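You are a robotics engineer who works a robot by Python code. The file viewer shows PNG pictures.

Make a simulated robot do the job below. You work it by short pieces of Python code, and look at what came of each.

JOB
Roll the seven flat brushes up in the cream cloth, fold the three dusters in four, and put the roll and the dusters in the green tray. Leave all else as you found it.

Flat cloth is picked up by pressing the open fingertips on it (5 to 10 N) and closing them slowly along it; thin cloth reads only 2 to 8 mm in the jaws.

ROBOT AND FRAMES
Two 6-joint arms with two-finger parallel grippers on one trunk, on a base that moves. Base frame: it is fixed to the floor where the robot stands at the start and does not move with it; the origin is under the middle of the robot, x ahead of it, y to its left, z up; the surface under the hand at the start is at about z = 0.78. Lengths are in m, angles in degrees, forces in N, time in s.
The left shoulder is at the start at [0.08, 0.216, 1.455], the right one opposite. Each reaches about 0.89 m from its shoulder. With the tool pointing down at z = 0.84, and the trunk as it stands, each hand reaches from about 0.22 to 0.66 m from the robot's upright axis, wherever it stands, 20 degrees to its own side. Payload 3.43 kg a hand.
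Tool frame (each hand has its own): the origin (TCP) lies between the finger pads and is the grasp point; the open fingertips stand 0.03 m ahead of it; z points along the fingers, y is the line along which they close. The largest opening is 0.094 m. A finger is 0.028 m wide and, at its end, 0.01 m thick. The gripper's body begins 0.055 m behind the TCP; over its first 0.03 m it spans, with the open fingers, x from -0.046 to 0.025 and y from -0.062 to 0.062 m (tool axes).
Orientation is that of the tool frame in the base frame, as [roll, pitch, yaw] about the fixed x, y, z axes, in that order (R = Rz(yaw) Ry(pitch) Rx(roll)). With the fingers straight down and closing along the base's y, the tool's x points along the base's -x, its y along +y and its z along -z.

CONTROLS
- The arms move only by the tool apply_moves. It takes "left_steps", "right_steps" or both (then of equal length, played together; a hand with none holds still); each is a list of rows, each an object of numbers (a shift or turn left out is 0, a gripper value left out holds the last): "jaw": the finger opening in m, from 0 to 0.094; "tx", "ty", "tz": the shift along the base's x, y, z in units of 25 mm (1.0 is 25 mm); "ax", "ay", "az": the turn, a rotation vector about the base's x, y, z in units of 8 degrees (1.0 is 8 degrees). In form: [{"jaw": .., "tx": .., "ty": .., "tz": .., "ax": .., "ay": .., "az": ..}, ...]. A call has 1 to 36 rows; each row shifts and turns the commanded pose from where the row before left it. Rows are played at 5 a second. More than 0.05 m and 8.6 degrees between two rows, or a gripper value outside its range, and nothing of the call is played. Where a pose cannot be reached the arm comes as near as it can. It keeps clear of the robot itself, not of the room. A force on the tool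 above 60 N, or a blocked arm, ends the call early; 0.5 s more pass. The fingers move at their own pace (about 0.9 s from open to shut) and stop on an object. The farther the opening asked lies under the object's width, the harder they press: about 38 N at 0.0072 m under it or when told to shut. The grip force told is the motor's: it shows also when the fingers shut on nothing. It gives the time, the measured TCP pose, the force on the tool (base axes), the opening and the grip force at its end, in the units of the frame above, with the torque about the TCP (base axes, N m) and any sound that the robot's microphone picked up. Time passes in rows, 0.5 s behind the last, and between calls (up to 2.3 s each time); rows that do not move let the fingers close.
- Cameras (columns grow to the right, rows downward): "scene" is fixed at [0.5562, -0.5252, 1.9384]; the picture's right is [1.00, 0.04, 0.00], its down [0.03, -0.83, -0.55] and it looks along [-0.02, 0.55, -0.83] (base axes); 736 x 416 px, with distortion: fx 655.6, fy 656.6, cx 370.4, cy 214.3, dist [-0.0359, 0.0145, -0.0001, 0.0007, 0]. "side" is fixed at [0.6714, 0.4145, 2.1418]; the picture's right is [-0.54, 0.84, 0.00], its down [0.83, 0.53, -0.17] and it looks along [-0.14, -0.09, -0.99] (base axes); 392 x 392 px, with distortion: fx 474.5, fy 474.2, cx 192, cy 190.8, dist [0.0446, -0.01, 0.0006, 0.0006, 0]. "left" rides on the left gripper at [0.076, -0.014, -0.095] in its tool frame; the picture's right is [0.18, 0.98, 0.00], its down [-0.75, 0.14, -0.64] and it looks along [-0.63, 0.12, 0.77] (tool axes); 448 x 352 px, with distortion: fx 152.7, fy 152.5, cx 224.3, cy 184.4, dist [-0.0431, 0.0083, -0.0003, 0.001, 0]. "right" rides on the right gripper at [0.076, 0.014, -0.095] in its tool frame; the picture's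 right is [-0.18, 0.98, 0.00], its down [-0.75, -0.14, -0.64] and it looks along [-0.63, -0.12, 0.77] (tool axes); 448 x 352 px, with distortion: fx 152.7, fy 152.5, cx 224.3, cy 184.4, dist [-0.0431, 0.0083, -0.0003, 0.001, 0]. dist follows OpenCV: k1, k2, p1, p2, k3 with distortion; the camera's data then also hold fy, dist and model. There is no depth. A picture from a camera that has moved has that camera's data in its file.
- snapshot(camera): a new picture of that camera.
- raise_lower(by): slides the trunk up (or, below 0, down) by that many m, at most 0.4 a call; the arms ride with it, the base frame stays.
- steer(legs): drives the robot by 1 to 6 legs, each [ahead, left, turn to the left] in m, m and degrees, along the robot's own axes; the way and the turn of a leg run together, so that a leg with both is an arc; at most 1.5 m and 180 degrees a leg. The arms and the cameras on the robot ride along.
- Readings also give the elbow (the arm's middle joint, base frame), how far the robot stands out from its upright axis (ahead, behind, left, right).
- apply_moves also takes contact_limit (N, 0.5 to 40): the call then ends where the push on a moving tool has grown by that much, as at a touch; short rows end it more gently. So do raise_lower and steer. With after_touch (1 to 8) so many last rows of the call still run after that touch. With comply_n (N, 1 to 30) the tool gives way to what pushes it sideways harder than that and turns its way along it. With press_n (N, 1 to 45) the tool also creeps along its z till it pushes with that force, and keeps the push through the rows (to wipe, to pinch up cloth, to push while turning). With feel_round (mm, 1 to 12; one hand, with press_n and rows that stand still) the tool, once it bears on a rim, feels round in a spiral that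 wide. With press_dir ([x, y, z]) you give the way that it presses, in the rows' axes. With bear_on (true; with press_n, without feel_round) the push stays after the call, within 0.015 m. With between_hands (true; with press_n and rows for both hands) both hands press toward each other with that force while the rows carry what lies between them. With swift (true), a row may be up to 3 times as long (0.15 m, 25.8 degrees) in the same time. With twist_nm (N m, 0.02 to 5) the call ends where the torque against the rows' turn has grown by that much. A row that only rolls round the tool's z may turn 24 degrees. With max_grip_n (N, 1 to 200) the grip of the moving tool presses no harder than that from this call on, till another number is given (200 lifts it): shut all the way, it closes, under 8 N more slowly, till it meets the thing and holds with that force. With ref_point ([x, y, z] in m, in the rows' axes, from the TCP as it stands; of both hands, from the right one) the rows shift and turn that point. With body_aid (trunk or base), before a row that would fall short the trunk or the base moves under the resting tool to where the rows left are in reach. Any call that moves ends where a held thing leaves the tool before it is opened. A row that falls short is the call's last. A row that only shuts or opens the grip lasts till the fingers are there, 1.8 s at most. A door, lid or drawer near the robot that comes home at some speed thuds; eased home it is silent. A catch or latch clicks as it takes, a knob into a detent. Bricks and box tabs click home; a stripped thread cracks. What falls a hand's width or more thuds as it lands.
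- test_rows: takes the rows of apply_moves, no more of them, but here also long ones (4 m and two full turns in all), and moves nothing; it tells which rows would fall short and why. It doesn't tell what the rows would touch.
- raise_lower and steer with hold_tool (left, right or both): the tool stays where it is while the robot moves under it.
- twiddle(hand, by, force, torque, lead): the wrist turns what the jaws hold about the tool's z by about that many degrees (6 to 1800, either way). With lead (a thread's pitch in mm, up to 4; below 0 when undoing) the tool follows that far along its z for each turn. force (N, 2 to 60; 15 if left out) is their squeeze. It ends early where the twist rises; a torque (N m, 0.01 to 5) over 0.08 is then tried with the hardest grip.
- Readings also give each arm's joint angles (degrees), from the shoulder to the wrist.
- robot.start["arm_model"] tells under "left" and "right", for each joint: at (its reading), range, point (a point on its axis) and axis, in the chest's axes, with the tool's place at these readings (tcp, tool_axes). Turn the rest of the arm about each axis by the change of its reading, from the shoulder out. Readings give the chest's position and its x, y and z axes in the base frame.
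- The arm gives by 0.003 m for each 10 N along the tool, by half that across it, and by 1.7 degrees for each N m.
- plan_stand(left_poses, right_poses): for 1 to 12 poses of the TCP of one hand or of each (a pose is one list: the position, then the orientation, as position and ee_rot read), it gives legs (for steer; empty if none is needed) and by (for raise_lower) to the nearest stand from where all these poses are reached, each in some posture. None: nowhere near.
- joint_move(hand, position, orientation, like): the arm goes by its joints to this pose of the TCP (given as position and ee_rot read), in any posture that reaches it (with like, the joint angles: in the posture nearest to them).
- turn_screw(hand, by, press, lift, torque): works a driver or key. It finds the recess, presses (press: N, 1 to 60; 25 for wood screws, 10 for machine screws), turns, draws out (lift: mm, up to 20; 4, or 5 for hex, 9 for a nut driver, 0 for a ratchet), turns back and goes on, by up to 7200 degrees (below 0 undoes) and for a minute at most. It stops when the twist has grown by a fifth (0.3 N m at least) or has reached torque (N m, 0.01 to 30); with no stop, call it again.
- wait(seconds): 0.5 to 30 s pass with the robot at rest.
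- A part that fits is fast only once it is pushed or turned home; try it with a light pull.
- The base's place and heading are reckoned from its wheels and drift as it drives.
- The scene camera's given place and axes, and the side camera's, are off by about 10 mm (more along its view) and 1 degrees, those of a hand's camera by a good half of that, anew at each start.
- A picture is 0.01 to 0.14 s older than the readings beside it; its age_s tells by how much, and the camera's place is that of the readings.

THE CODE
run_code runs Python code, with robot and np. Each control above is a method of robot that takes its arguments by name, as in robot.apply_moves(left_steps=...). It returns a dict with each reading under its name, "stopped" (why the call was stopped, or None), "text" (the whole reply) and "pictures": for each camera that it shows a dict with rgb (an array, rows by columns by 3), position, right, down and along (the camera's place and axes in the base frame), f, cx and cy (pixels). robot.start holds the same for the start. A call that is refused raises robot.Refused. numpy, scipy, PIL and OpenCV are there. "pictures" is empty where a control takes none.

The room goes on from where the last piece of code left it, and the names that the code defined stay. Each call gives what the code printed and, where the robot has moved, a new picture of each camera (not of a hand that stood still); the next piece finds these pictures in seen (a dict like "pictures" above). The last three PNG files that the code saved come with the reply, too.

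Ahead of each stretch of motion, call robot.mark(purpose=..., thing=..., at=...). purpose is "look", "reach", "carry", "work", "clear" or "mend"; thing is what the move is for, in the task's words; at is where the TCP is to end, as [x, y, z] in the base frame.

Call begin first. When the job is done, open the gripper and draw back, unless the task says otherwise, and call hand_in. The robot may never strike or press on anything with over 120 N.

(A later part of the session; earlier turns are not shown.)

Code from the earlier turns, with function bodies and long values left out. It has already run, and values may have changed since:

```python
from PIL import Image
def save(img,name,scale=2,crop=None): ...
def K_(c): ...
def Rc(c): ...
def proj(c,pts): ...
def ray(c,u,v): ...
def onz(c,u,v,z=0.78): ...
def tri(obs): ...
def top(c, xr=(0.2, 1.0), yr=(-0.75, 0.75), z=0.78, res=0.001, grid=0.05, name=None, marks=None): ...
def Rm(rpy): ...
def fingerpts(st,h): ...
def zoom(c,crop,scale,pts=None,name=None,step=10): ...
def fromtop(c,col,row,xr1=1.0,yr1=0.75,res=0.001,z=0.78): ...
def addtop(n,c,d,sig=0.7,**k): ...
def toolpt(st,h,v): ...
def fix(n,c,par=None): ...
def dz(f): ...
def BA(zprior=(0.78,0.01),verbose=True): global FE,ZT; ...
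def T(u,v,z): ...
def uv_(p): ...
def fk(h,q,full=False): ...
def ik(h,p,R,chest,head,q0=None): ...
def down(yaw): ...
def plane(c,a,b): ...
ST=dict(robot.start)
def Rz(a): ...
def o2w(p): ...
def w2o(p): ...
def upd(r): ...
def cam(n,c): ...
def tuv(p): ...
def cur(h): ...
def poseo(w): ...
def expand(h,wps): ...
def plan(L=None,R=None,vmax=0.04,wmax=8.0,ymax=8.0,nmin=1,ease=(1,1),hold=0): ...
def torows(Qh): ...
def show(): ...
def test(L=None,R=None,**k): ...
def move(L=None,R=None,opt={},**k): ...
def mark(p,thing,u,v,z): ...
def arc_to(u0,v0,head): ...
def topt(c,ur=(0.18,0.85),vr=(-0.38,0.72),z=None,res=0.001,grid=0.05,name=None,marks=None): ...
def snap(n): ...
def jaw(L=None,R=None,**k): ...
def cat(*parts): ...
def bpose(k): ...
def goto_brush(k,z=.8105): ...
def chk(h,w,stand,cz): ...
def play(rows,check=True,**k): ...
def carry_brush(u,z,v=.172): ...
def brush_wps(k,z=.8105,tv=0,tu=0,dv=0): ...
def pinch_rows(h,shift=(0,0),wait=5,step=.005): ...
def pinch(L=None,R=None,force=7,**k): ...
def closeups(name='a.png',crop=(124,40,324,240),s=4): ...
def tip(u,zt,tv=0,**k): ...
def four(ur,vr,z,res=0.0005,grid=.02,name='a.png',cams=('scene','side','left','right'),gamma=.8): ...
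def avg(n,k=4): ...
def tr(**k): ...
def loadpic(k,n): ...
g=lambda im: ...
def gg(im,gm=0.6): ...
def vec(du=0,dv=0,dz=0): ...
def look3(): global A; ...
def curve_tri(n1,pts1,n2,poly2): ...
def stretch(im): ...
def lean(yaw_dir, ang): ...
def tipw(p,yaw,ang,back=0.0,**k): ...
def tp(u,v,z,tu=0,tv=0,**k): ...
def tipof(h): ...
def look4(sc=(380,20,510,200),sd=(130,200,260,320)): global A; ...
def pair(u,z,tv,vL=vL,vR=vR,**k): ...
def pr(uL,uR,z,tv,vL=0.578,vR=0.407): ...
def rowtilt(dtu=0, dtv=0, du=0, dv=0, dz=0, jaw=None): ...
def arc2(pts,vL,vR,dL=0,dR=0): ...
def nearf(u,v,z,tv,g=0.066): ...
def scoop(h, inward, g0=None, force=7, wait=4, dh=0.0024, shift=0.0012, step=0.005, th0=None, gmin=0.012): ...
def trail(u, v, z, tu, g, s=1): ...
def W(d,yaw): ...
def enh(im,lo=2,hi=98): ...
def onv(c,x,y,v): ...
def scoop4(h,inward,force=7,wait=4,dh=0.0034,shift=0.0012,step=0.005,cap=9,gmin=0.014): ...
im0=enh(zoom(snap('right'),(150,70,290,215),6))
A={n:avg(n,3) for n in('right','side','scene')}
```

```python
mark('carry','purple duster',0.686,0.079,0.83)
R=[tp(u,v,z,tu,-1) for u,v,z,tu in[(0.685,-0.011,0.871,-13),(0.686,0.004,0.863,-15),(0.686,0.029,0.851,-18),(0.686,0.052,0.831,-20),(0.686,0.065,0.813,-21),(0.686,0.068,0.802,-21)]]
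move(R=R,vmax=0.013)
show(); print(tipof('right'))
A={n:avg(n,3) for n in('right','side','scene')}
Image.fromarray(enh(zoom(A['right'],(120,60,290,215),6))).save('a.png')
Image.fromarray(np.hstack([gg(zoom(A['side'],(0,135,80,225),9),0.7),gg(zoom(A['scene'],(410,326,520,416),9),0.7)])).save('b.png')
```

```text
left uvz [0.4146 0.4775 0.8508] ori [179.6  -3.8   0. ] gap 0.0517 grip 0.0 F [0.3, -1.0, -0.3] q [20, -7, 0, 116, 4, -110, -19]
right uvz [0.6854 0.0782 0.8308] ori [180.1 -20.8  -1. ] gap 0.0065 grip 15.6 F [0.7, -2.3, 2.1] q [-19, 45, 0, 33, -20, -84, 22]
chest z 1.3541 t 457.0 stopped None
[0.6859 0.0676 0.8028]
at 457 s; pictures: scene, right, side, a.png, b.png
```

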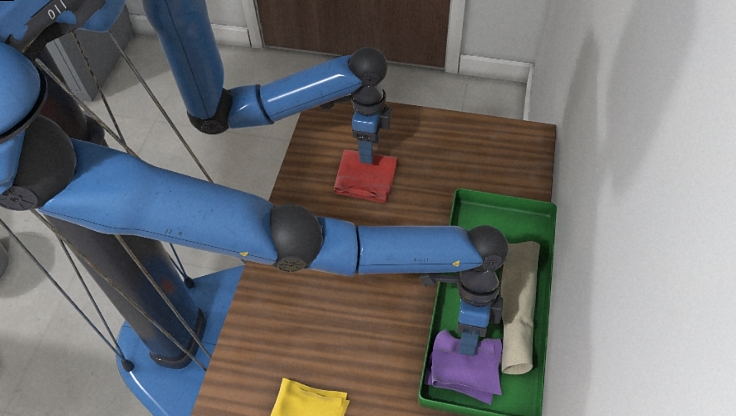

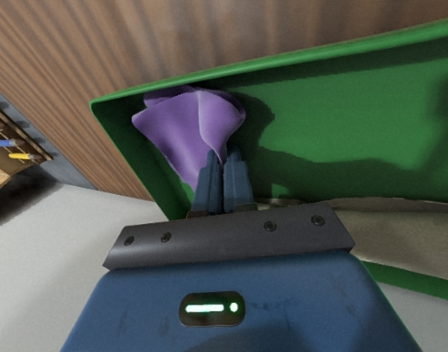

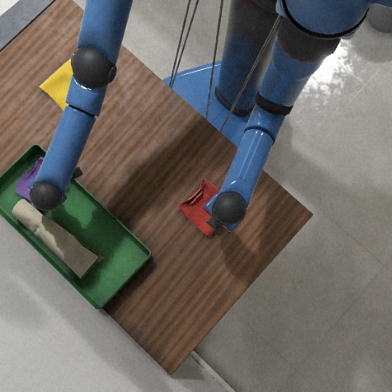

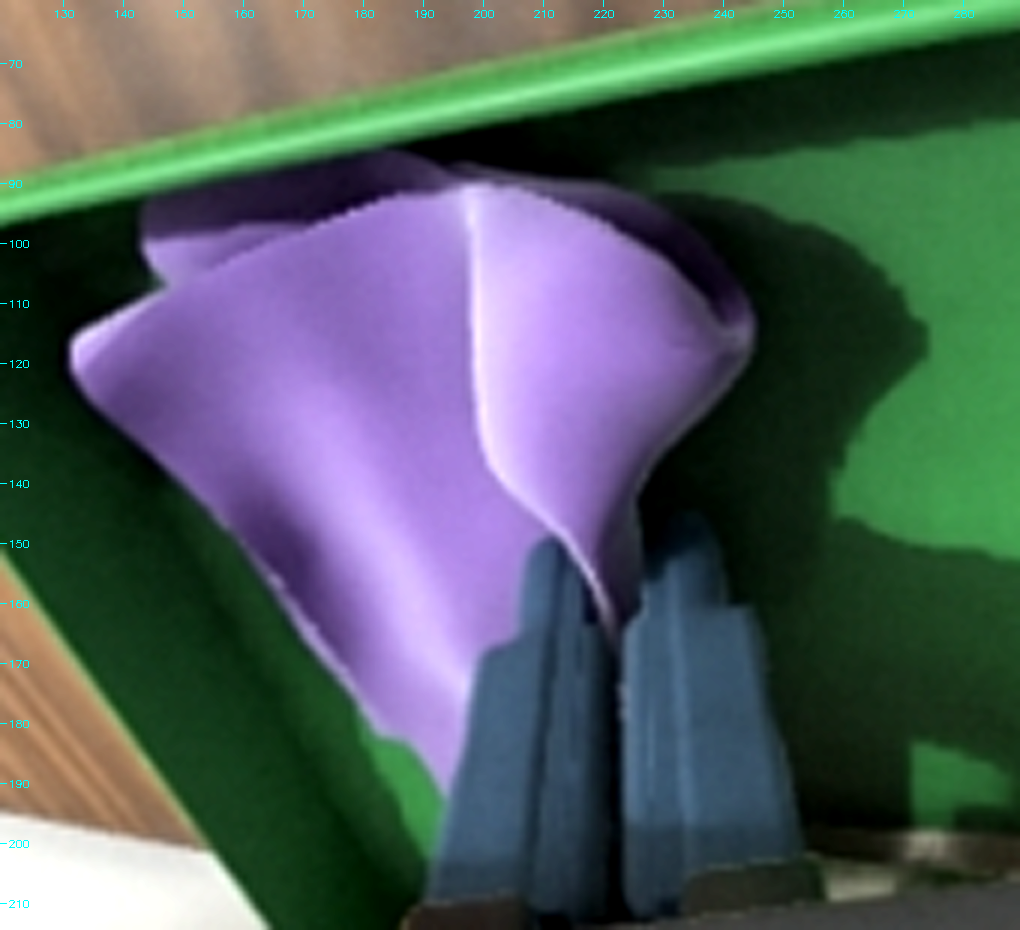

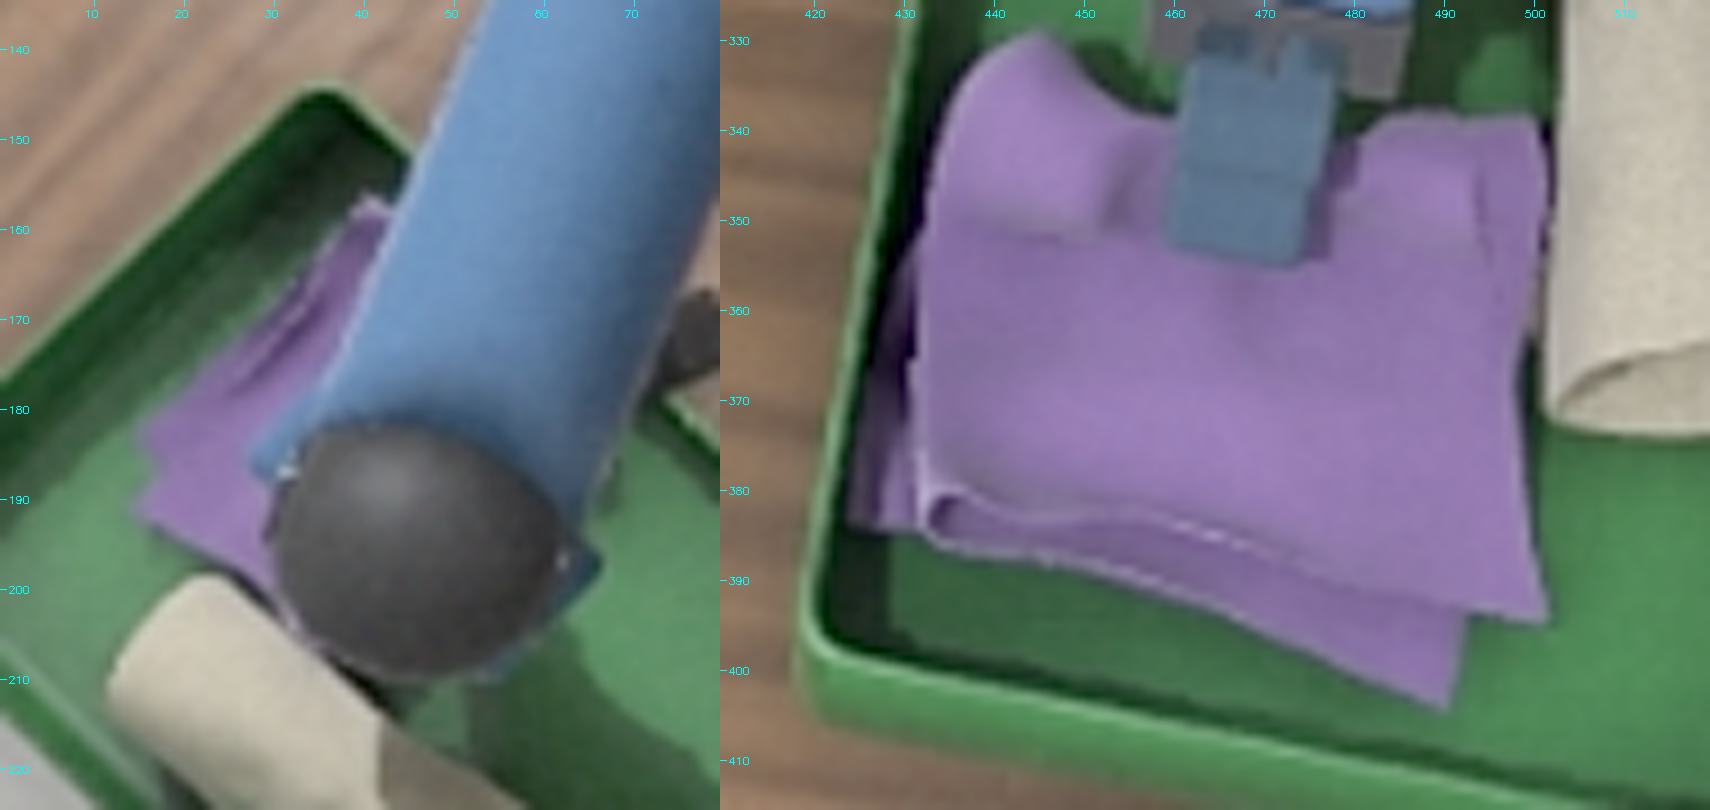

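```python
mark('clear','purple duster',0.686,0.095,0.87)
R=[trail(0.686,v,z,tu,g,s=1) for v,z,tu,g in[(0.0645,0.804,-16,0.022),(0.0645,0.805,-10,0.042),(0.0645,0.808,-6,0.058),(0.066,0.83,-4,0.06)]]
move(R=R,vmax=0.012)
show(); print(tipof('right'))
A={n:avg(n,3) for n in('right','side','scene')}
Image.fromarray(enh(zoom(A['right'],(120,60,290,215),6))).save('a.png')
Image.fromarray(np.hstack([gg(zoom(A['side'],(0,135,80,225),9),0.7),gg(zoom(A['scene'],(410,316,520,406),9),0.7)])).save('b.png')
```

```text
left uvz [0.4147 0.4775 0.8508] ori [179.6  -3.8   0. ] gap 0.0517 grip 0.0 F [0.4, -1.1, -0.2] q [20, -7, 0, 116, 4, -110, -19]
right uvz [0.6862 0.0984 0.8577] ori [179.8  -4.3   0.1] gap 0.0597 grip 0.1 F [0.0, -0.5, 0.3] q [-16, 40, 0, 50, -4, -91, 16]
chest z 1.3541 t 458.6 stopped None
[0.6861 0.0961 0.8278]
at 459 s; pictures: scene, right, side, a.png, b.png
```

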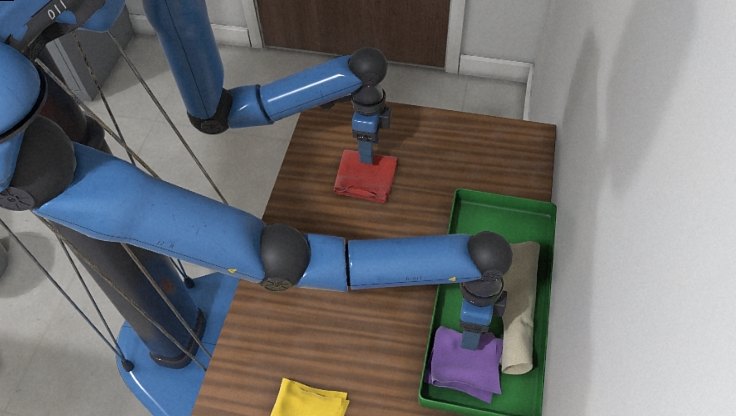

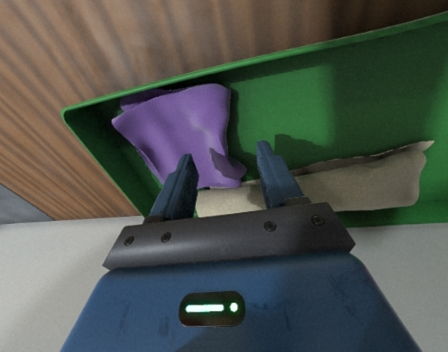

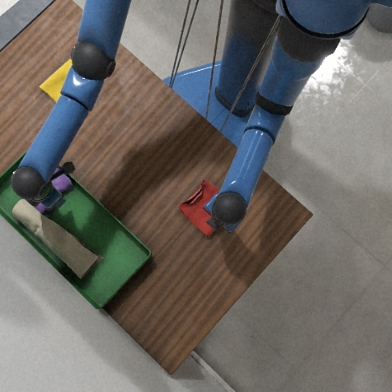

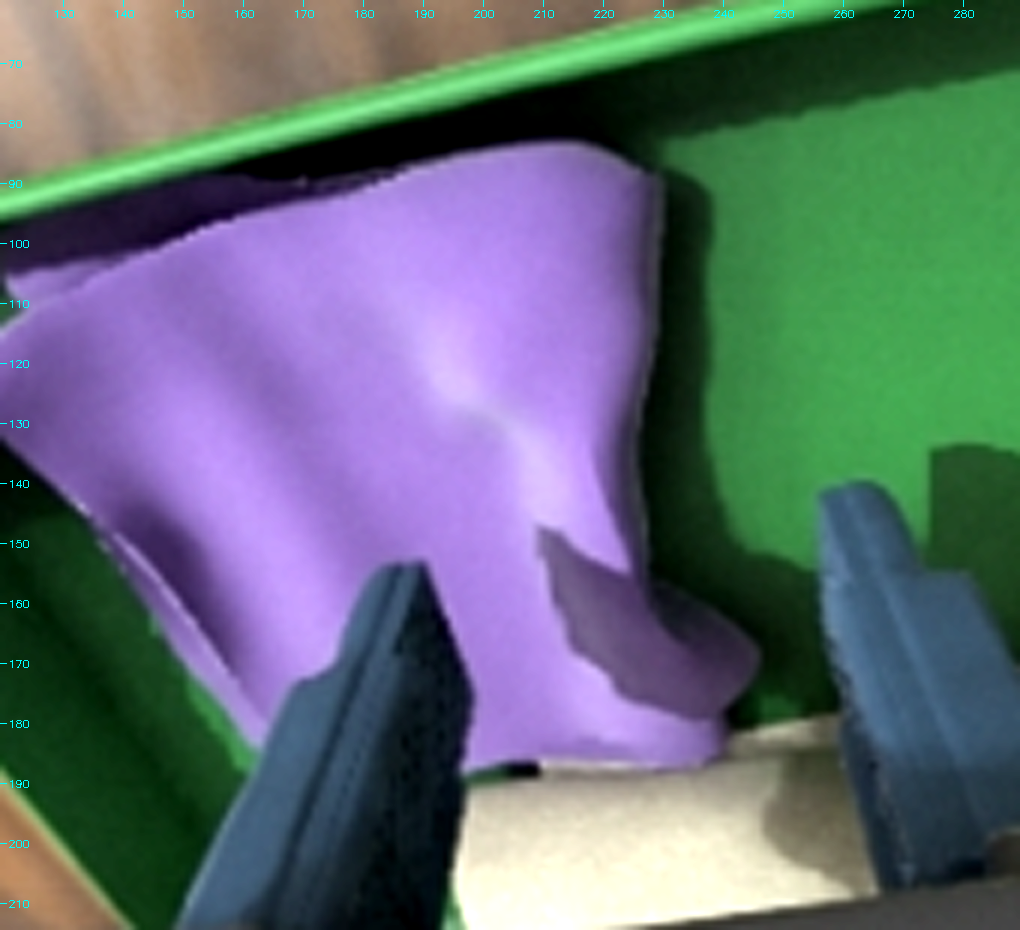

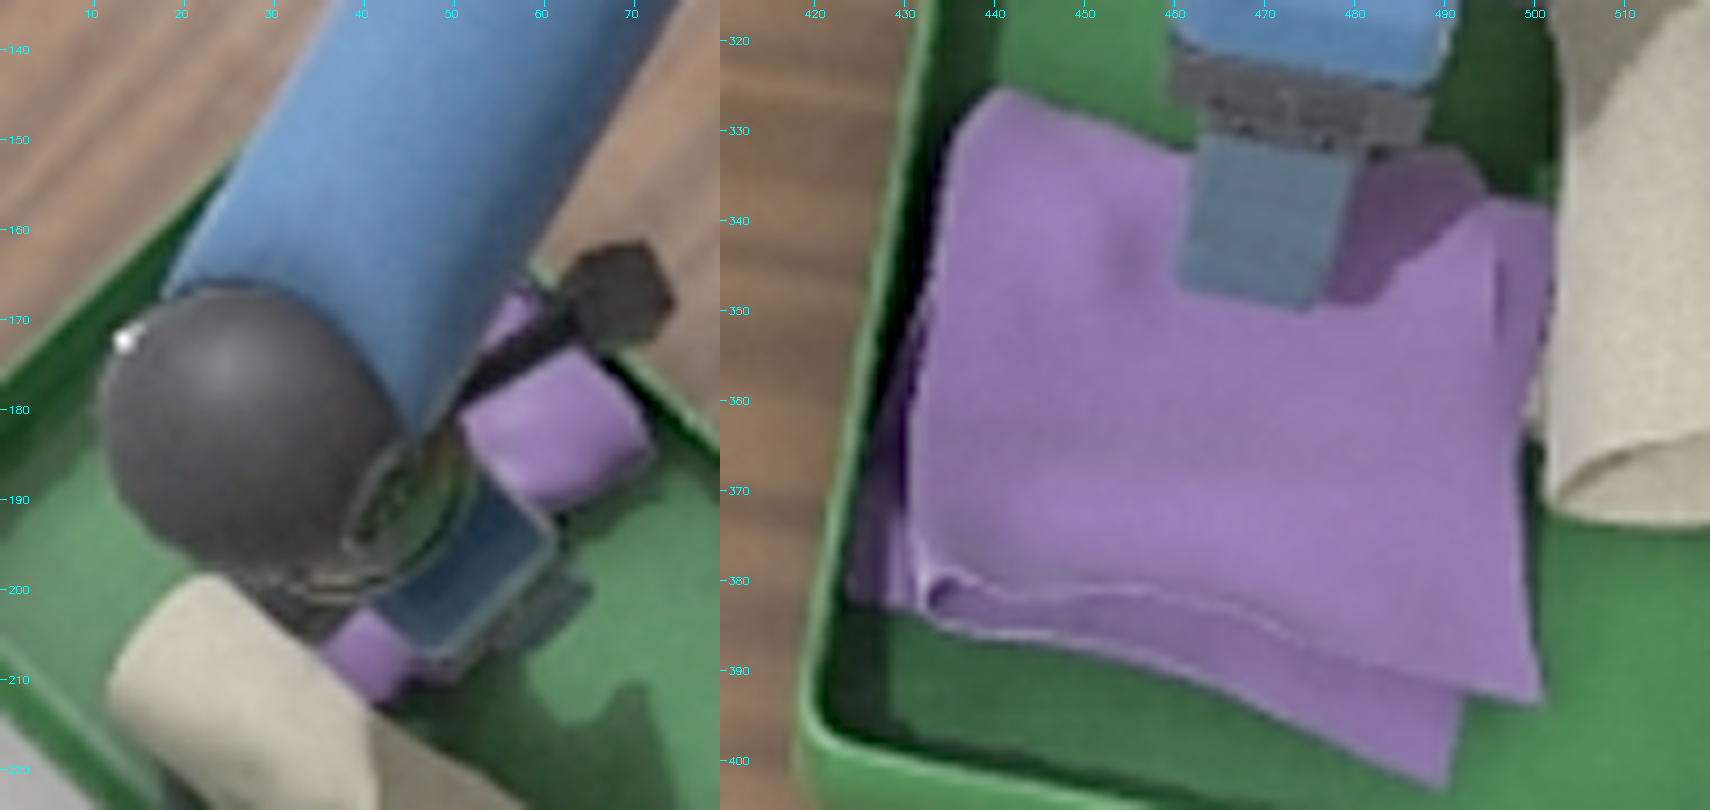

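```python
four((0.60,0.80),(-0.06,0.16),0.79,res=0.0004,grid=0.02,name='a.png',cams=('scene','side','right'))
A={n:avg(n,6) for n in('right','side','scene')}
print(tr(right=(229,89),side=(72,185),scene=(441,325.5)))
print(tr(right=(212,83),side=(63,174.5),scene=(436,330)))
```

```text
(array([0.6332, 0.109 , 0.7937]), [array([ 1.5, -0.1]), array([-0.4, -0.1]), array([-0.4,  0.2])])
(array([0.6258, 0.088 , 0.8228]), [array([-12.2,   7.2]), array([2.8, 1.6]), array([-0.2, -1.3])])
at 459 s; pictures: a.png
```

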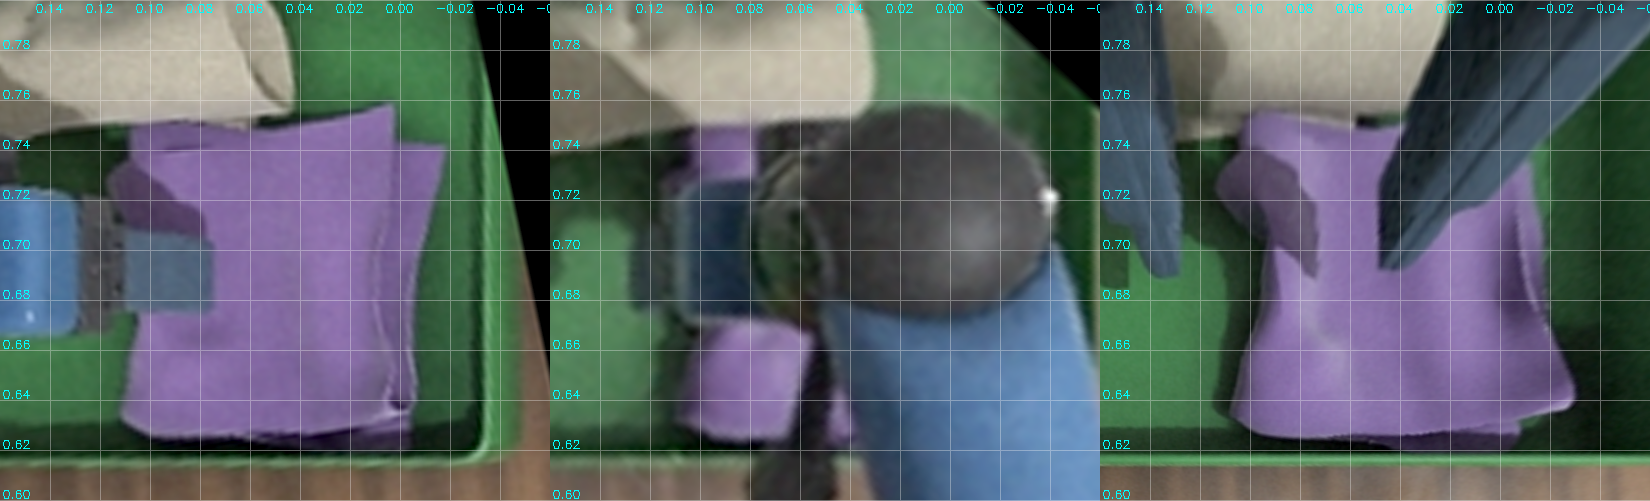

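```python
mark('work','purple duster',0.686,0.108,0.822)
R=[trail(0.686,v,z,tu,g,s=1) for v,z,tu,g in[(0.079,0.815,3,0.056),(0.082,0.803,5,0.054),(0.083,0.789,5,0.054)]]
move(R=R,vmax=0.008,opt=dict(contact_limit=6))
show(); print(tipof('right'))
A={n:avg(n,3) for n in('right','side','scene')}
Image.fromarray(enh(zoom(A['right'],(100,60,290,215),6))).save('a.png')
four((0.60,0.80),(-0.06,0.16),0.79,res=0.0004,grid=0.02,name='b.png',cams=('scene','side','right'))
```

```text
left uvz [0.4146 0.4775 0.8509] ori [179.6  -3.8   0. ] gap 0.0517 grip 0.1 F [0.2, -1.1, -0.2] q [20, -7, 0, 116, 4, -110, -19]
right uvz [0.6861 0.1071 0.8212] ori [179.9   5.1  -0. ] gap 0.0536 grip 0.0 F [0.5, -0.7, 3.3] q [-13, 40, 0, 43, 5, -82, 13]
chest z 1.3541 t 460.6 stopped None
[0.6861 0.1098 0.7913]
at 461 s; pictures: scene, right, side, a.png, b.png
```

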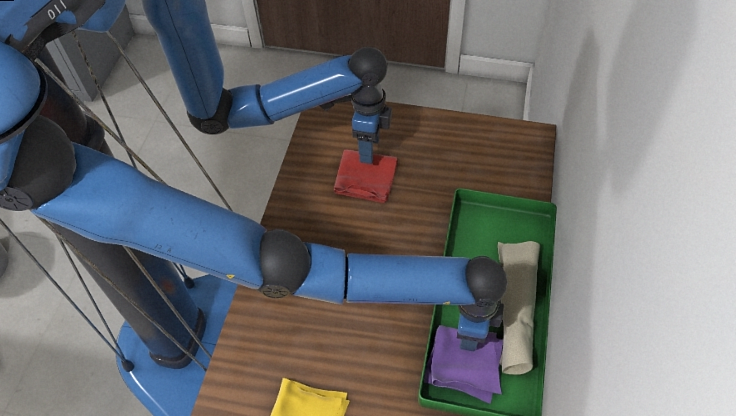

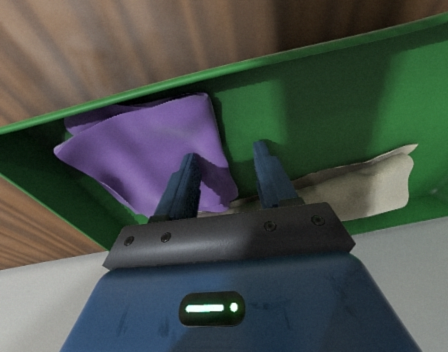

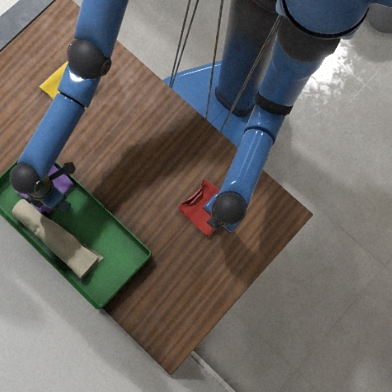

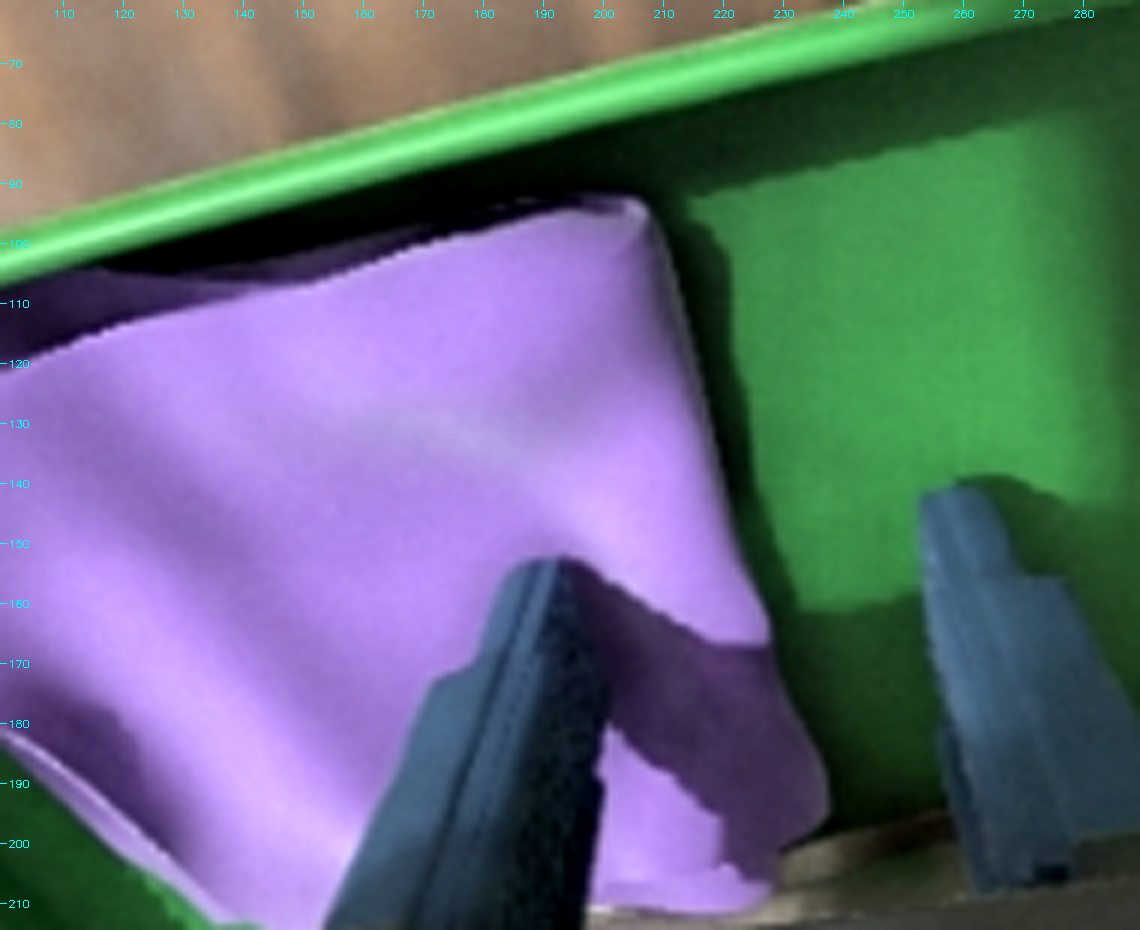

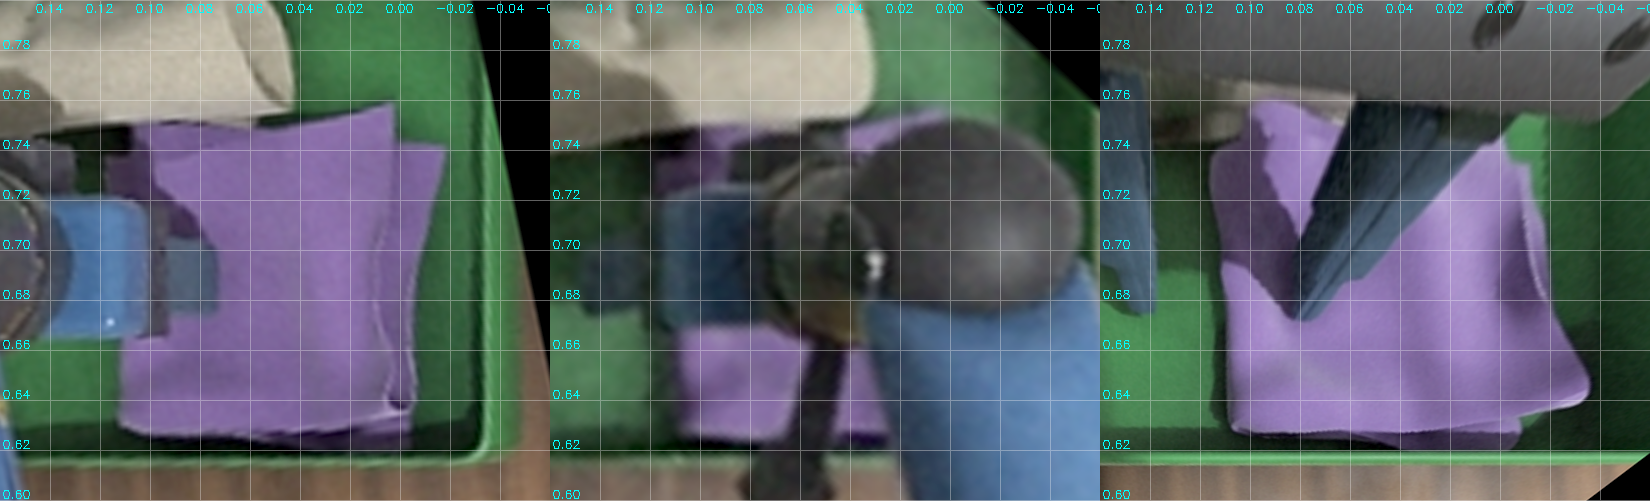

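```python
mark('work','purple duster',0.675,0.028,0.823)
R=[trail(u,v,z,tu,g,s=1) for u,v,z,tu,g in[(0.685,0.079,0.806,8,0.054),(0.679,0.055,0.809,12,0.054),(0.675,0.028,0.799,12,0.054),(0.675,0.016,0.7925,12,0.054),(0.675,0.008,0.7905,12,0.054)]]
move(R=R,vmax=0.012)
show(); print(tipof('right'))
four((0.60,0.80),(-0.06,0.16),0.79,res=0.0004,grid=0.02,name='b.png',cams=('scene','side','right'))
mark('reach','yellow duster',0.43,-0.153,0.85)
R=[tp(0.674,0.034,0.83,10,0),tp(0.63,0.0,0.856,8,-2),tp(0.50,-0.115,0.845,5,-3),tp(0.43,-0.154,0.82,4,0,jaw=0.052)]
move(R=R,vmax=0.035)
show(); print(tipof('right'))
four((0.60,0.80),(-0.06,0.16),0.79,res=0.0004,grid=0.02,name='c.png',cams=('scene','side'))
four((0.34,0.52),(-0.21,-0.01),0.787,res=0.0003,grid=0.01,name='a.png',cams=('scene','right'))
```

```text
left uvz [0.4145 0.4775 0.8509] ori [179.7  -3.8   0. ] gap 0.0517 grip 0.0 F [0.2, -1.2, 0.0] q [20, -7, 0, 116, 4, -110, -19]
right uvz [0.6751 0.0284 0.8259] ori [179.9  12.1  -0. ] gap 0.0536 grip 0.0 F [1.9, 0.3, 1.5] q [-3, 34, 0, 55, 12, -88, 3]
chest z 1.3541 t 462.9 stopped None
[0.6751 0.0347 0.7966]
left uvz [0.4145 0.4775 0.8509] ori [179.6  -3.8   0. ] gap 0.0517 grip 0.0 F [0.4, -1.4, -0.2] q [20, -7, 0, 116, 4, -110, -19]
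right uvz [ 0.4297 -0.1564  0.8499] ori [180.1   4.4  -0.2] gap 0.0536 grip 0.1 F [1.6, -0.6, 0.4] q [23, -4, 0, 112, 4, -110, -22]
chest z 1.3541 t 465.8 stopped None
[ 0.4298 -0.1541  0.82  ]
at 466 s; pictures: scene, right, side, b.png, c.png, a.png
```

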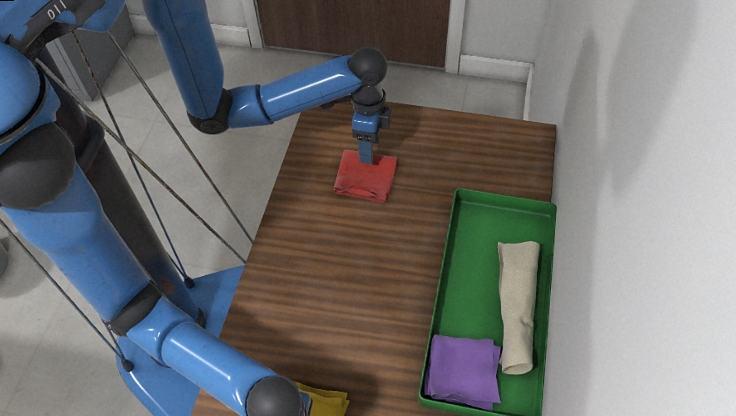

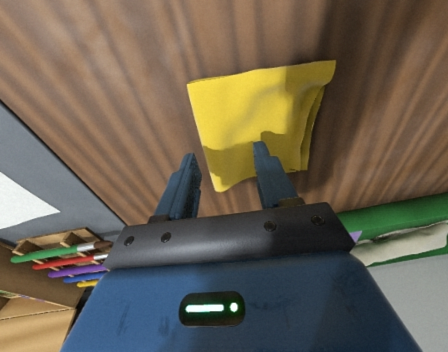

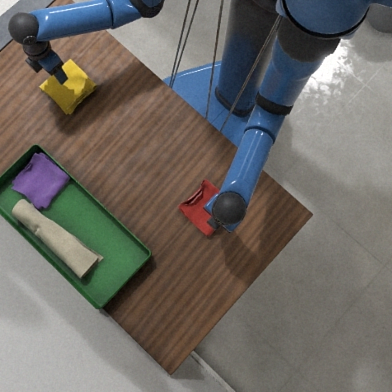

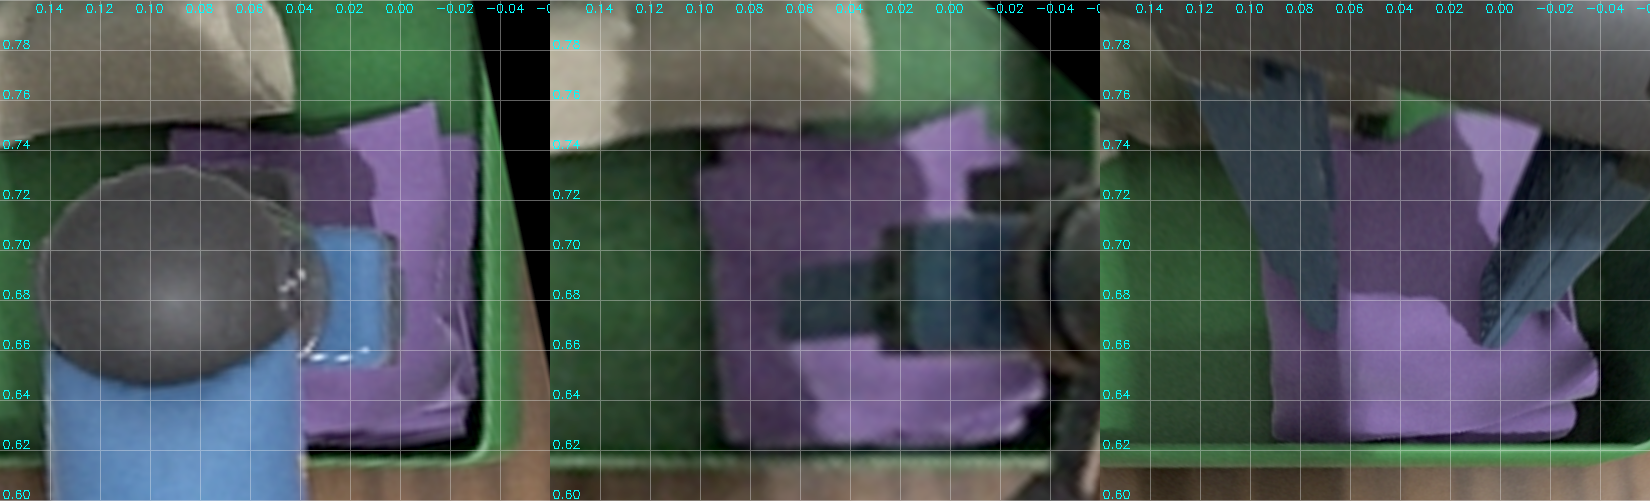

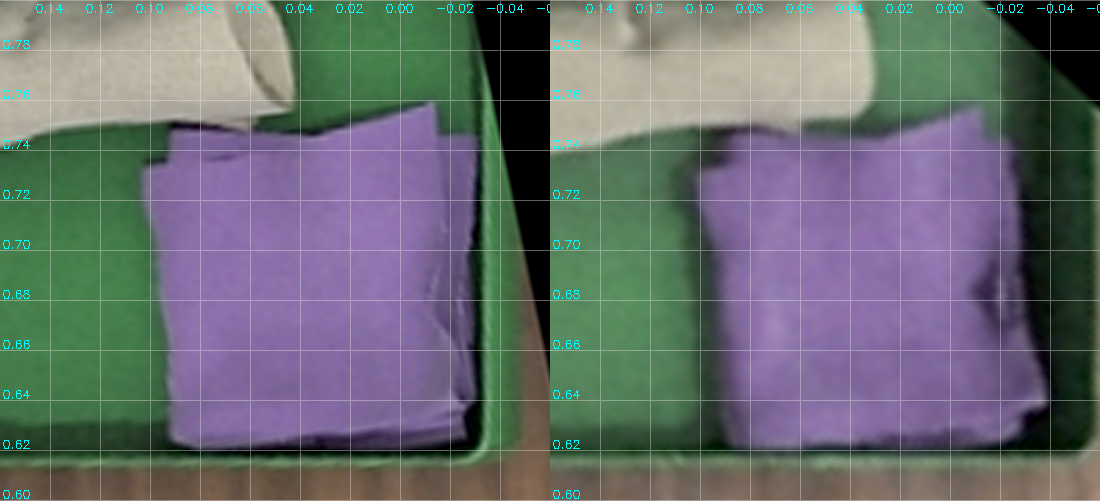

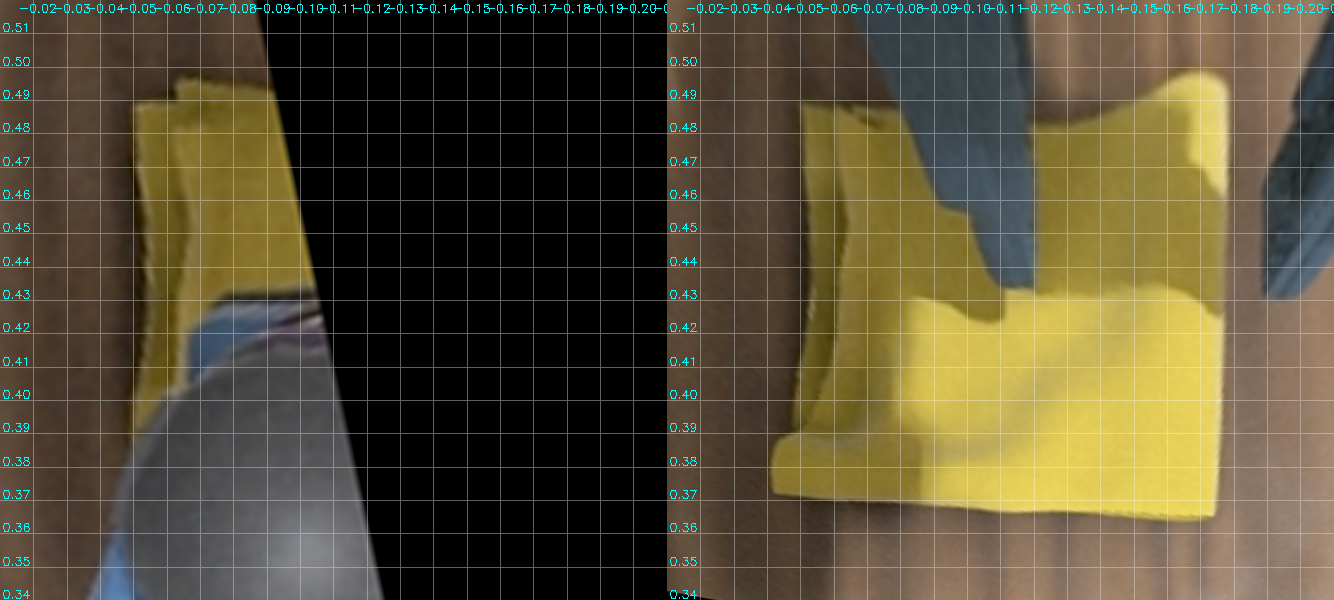

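```python
mark('reach','yellow duster',0.428,-0.148,0.813)
move(R=[tp(0.428,-0.1547,0.787,3.8,0,yaw=180)],vmax=0.016)
print(tipof('right'),ST['right_contact_force'])
im0=enh(zoom(snap('right'),(160,70,300,215),6))
scoop4('right',(0,1))
show(); print(tipof('right'))
A={n:avg(n,4) for n in('right','side')}
Image.fromarray(np.hstack([im0,enh(zoom(A['right'],(160,70,320,215),6))])).save('a.png')
four((0.34,0.52),(-0.21,-0.01),0.787,res=0.0004,grid=0.02,name='b.png',cams=('side','right'))
```

```text
[ 0.4281 -0.1545  0.7867] [0.1, -0.4, 1.2]
left uvz [0.4143 0.4776 0.8509] ori [179.6  -3.8   0. ] gap 0.0517 grip 0.2 F [0.3, -1.3, -0.2] q [20, -7, 0, 116, 4, -110, -19]
right uvz [ 0.4283 -0.1494  0.812 ] ori [179.7   8.8   0.2] gap 0.0087 grip 37.9 F [0.7, -2.1, 6.4] q [25, -4, 0, 105, 8, -105, -22]
chest z 1.3541 t 470.1 stopped None
[ 0.4282 -0.1448  0.7824]
at 470 s; pictures: scene, right, side, a.png, b.png
```

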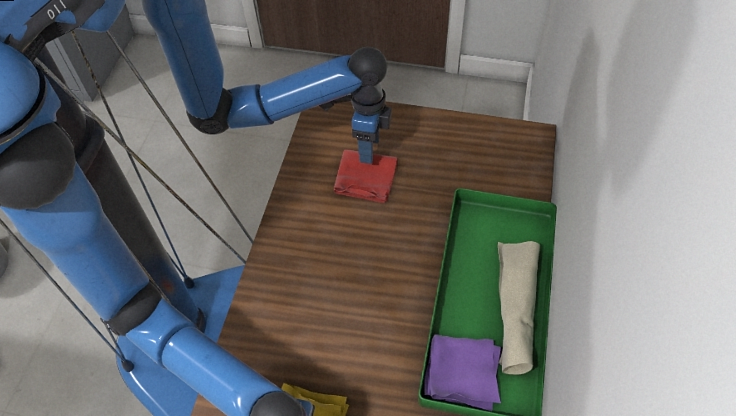

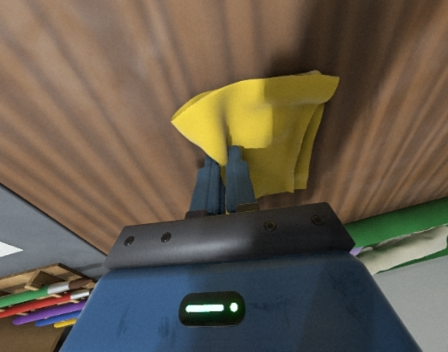

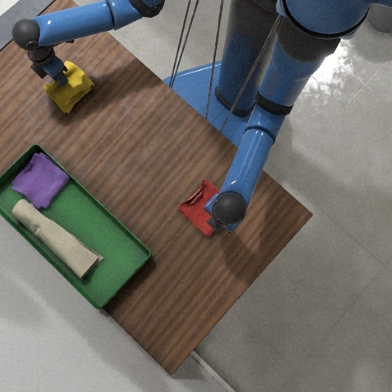

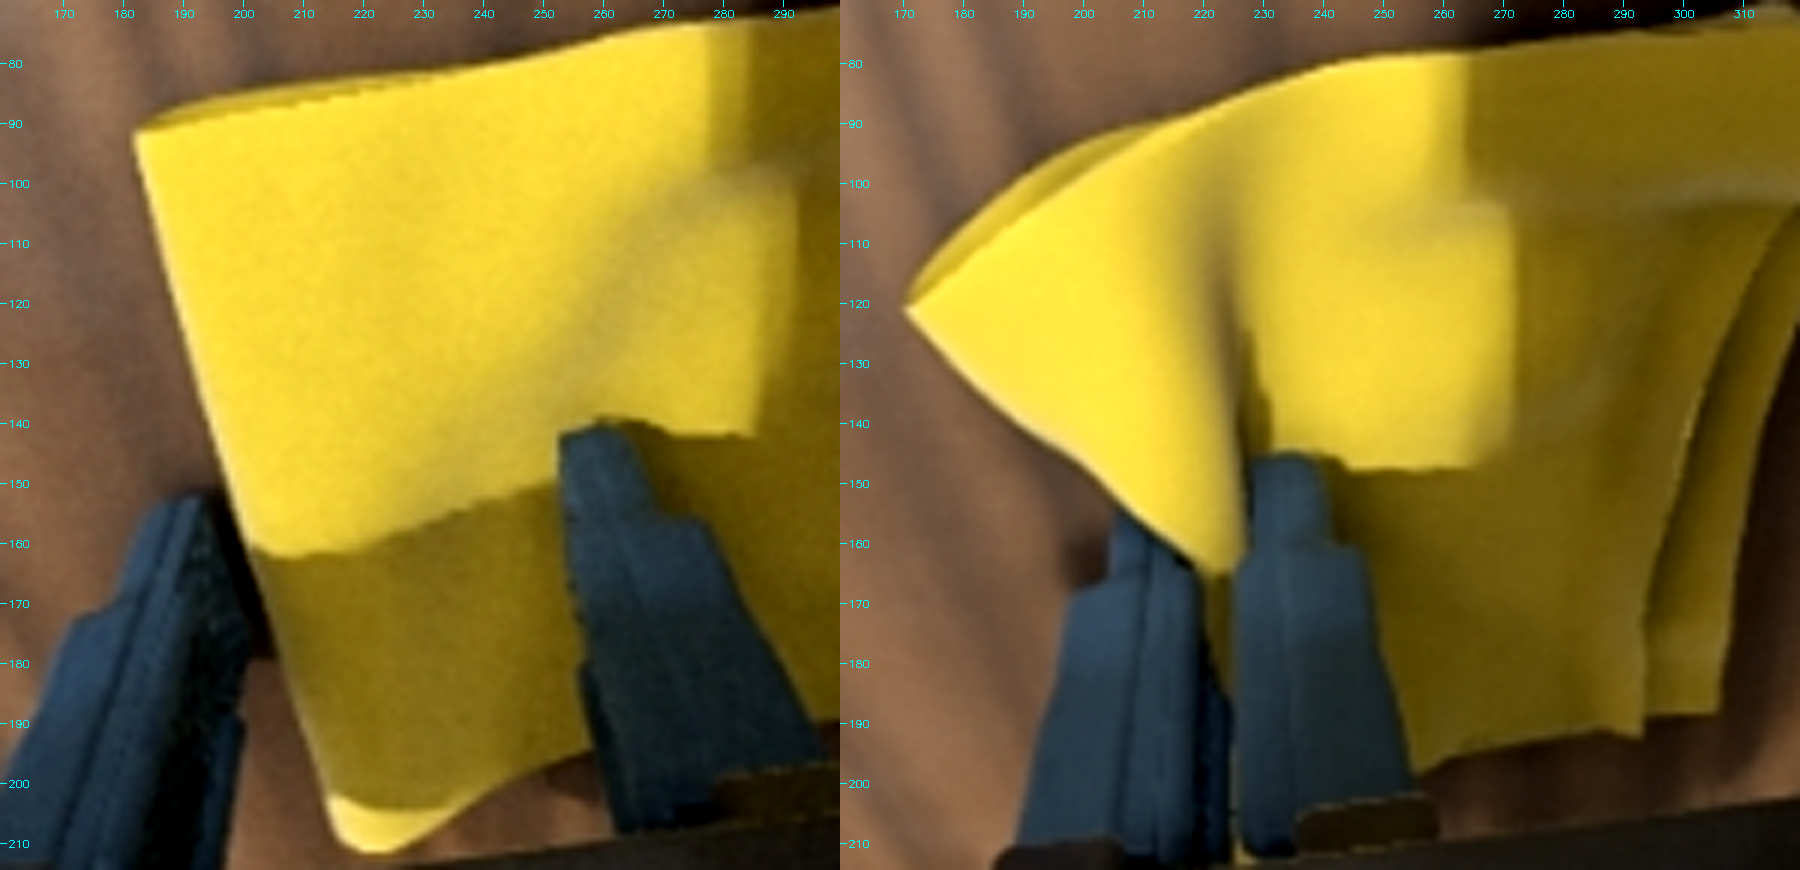

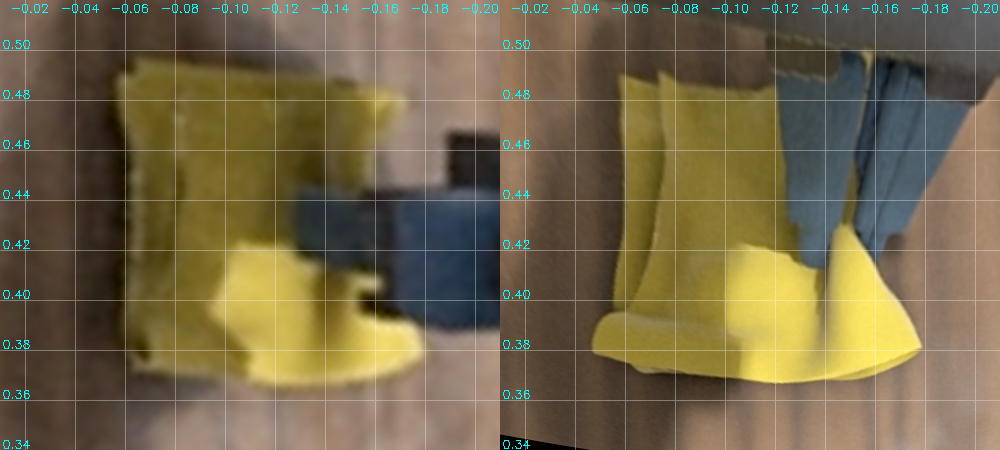

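```python
mark('carry','yellow duster',0.685,0.24,0.915)
R=[tp(0.429,-0.142,0.812,10,-2),tp(0.437,-0.13,0.853,13,-8),tp(0.475,-0.09,0.89,15,-13)]
move(R=R,vmax=0.017,ease=(1,0))
im0=enh(zoom(snap('right'),(150,50,310,215),5))
R=[tp(0.545,0.0,0.917,18,-10),tp(0.625,0.13,0.922,20,-4),tp(0.68,0.232,0.918,20,0),tp(0.685,0.246,0.888,20,0)]
move(R=R,vmax=0.026,ease=(0,1))
show(); print(tipof('right'))
A={n:avg(n,3) for n in('right','side','scene')}
Image.fromarray(np.hstack([im0,enh(zoom(A['right'],(150,50,310,215),5))])).save('a.png')
Image.fromarray(np.hstack([gg(zoom(A['side'],(40,180,140,280),8),0.7),gg(zoom(A['scene'],(420,220,540,320),8),0.7)])).save('b.png')
```

```text
left uvz [0.4146 0.4774 0.8508] ori [179.6  -3.8   0. ] gap 0.0517 grip 0.1 F [0.3, -1.7, 0.1] q [20, -7, 0, 116, 4, -110, -19]
right uvz [0.6854 0.2348 0.9159] ori [180.   20.3  -0. ] gap 0.0072 grip 32.5 F [0.6, 0.7, 3.0] q [-20, 43, 0, 53, 19, -88, 21]
chest z 1.3541 t 476.6 stopped None
[0.6854 0.2452 0.8878]
at 477 s; pictures: scene, right, side, a.png, b.png
```

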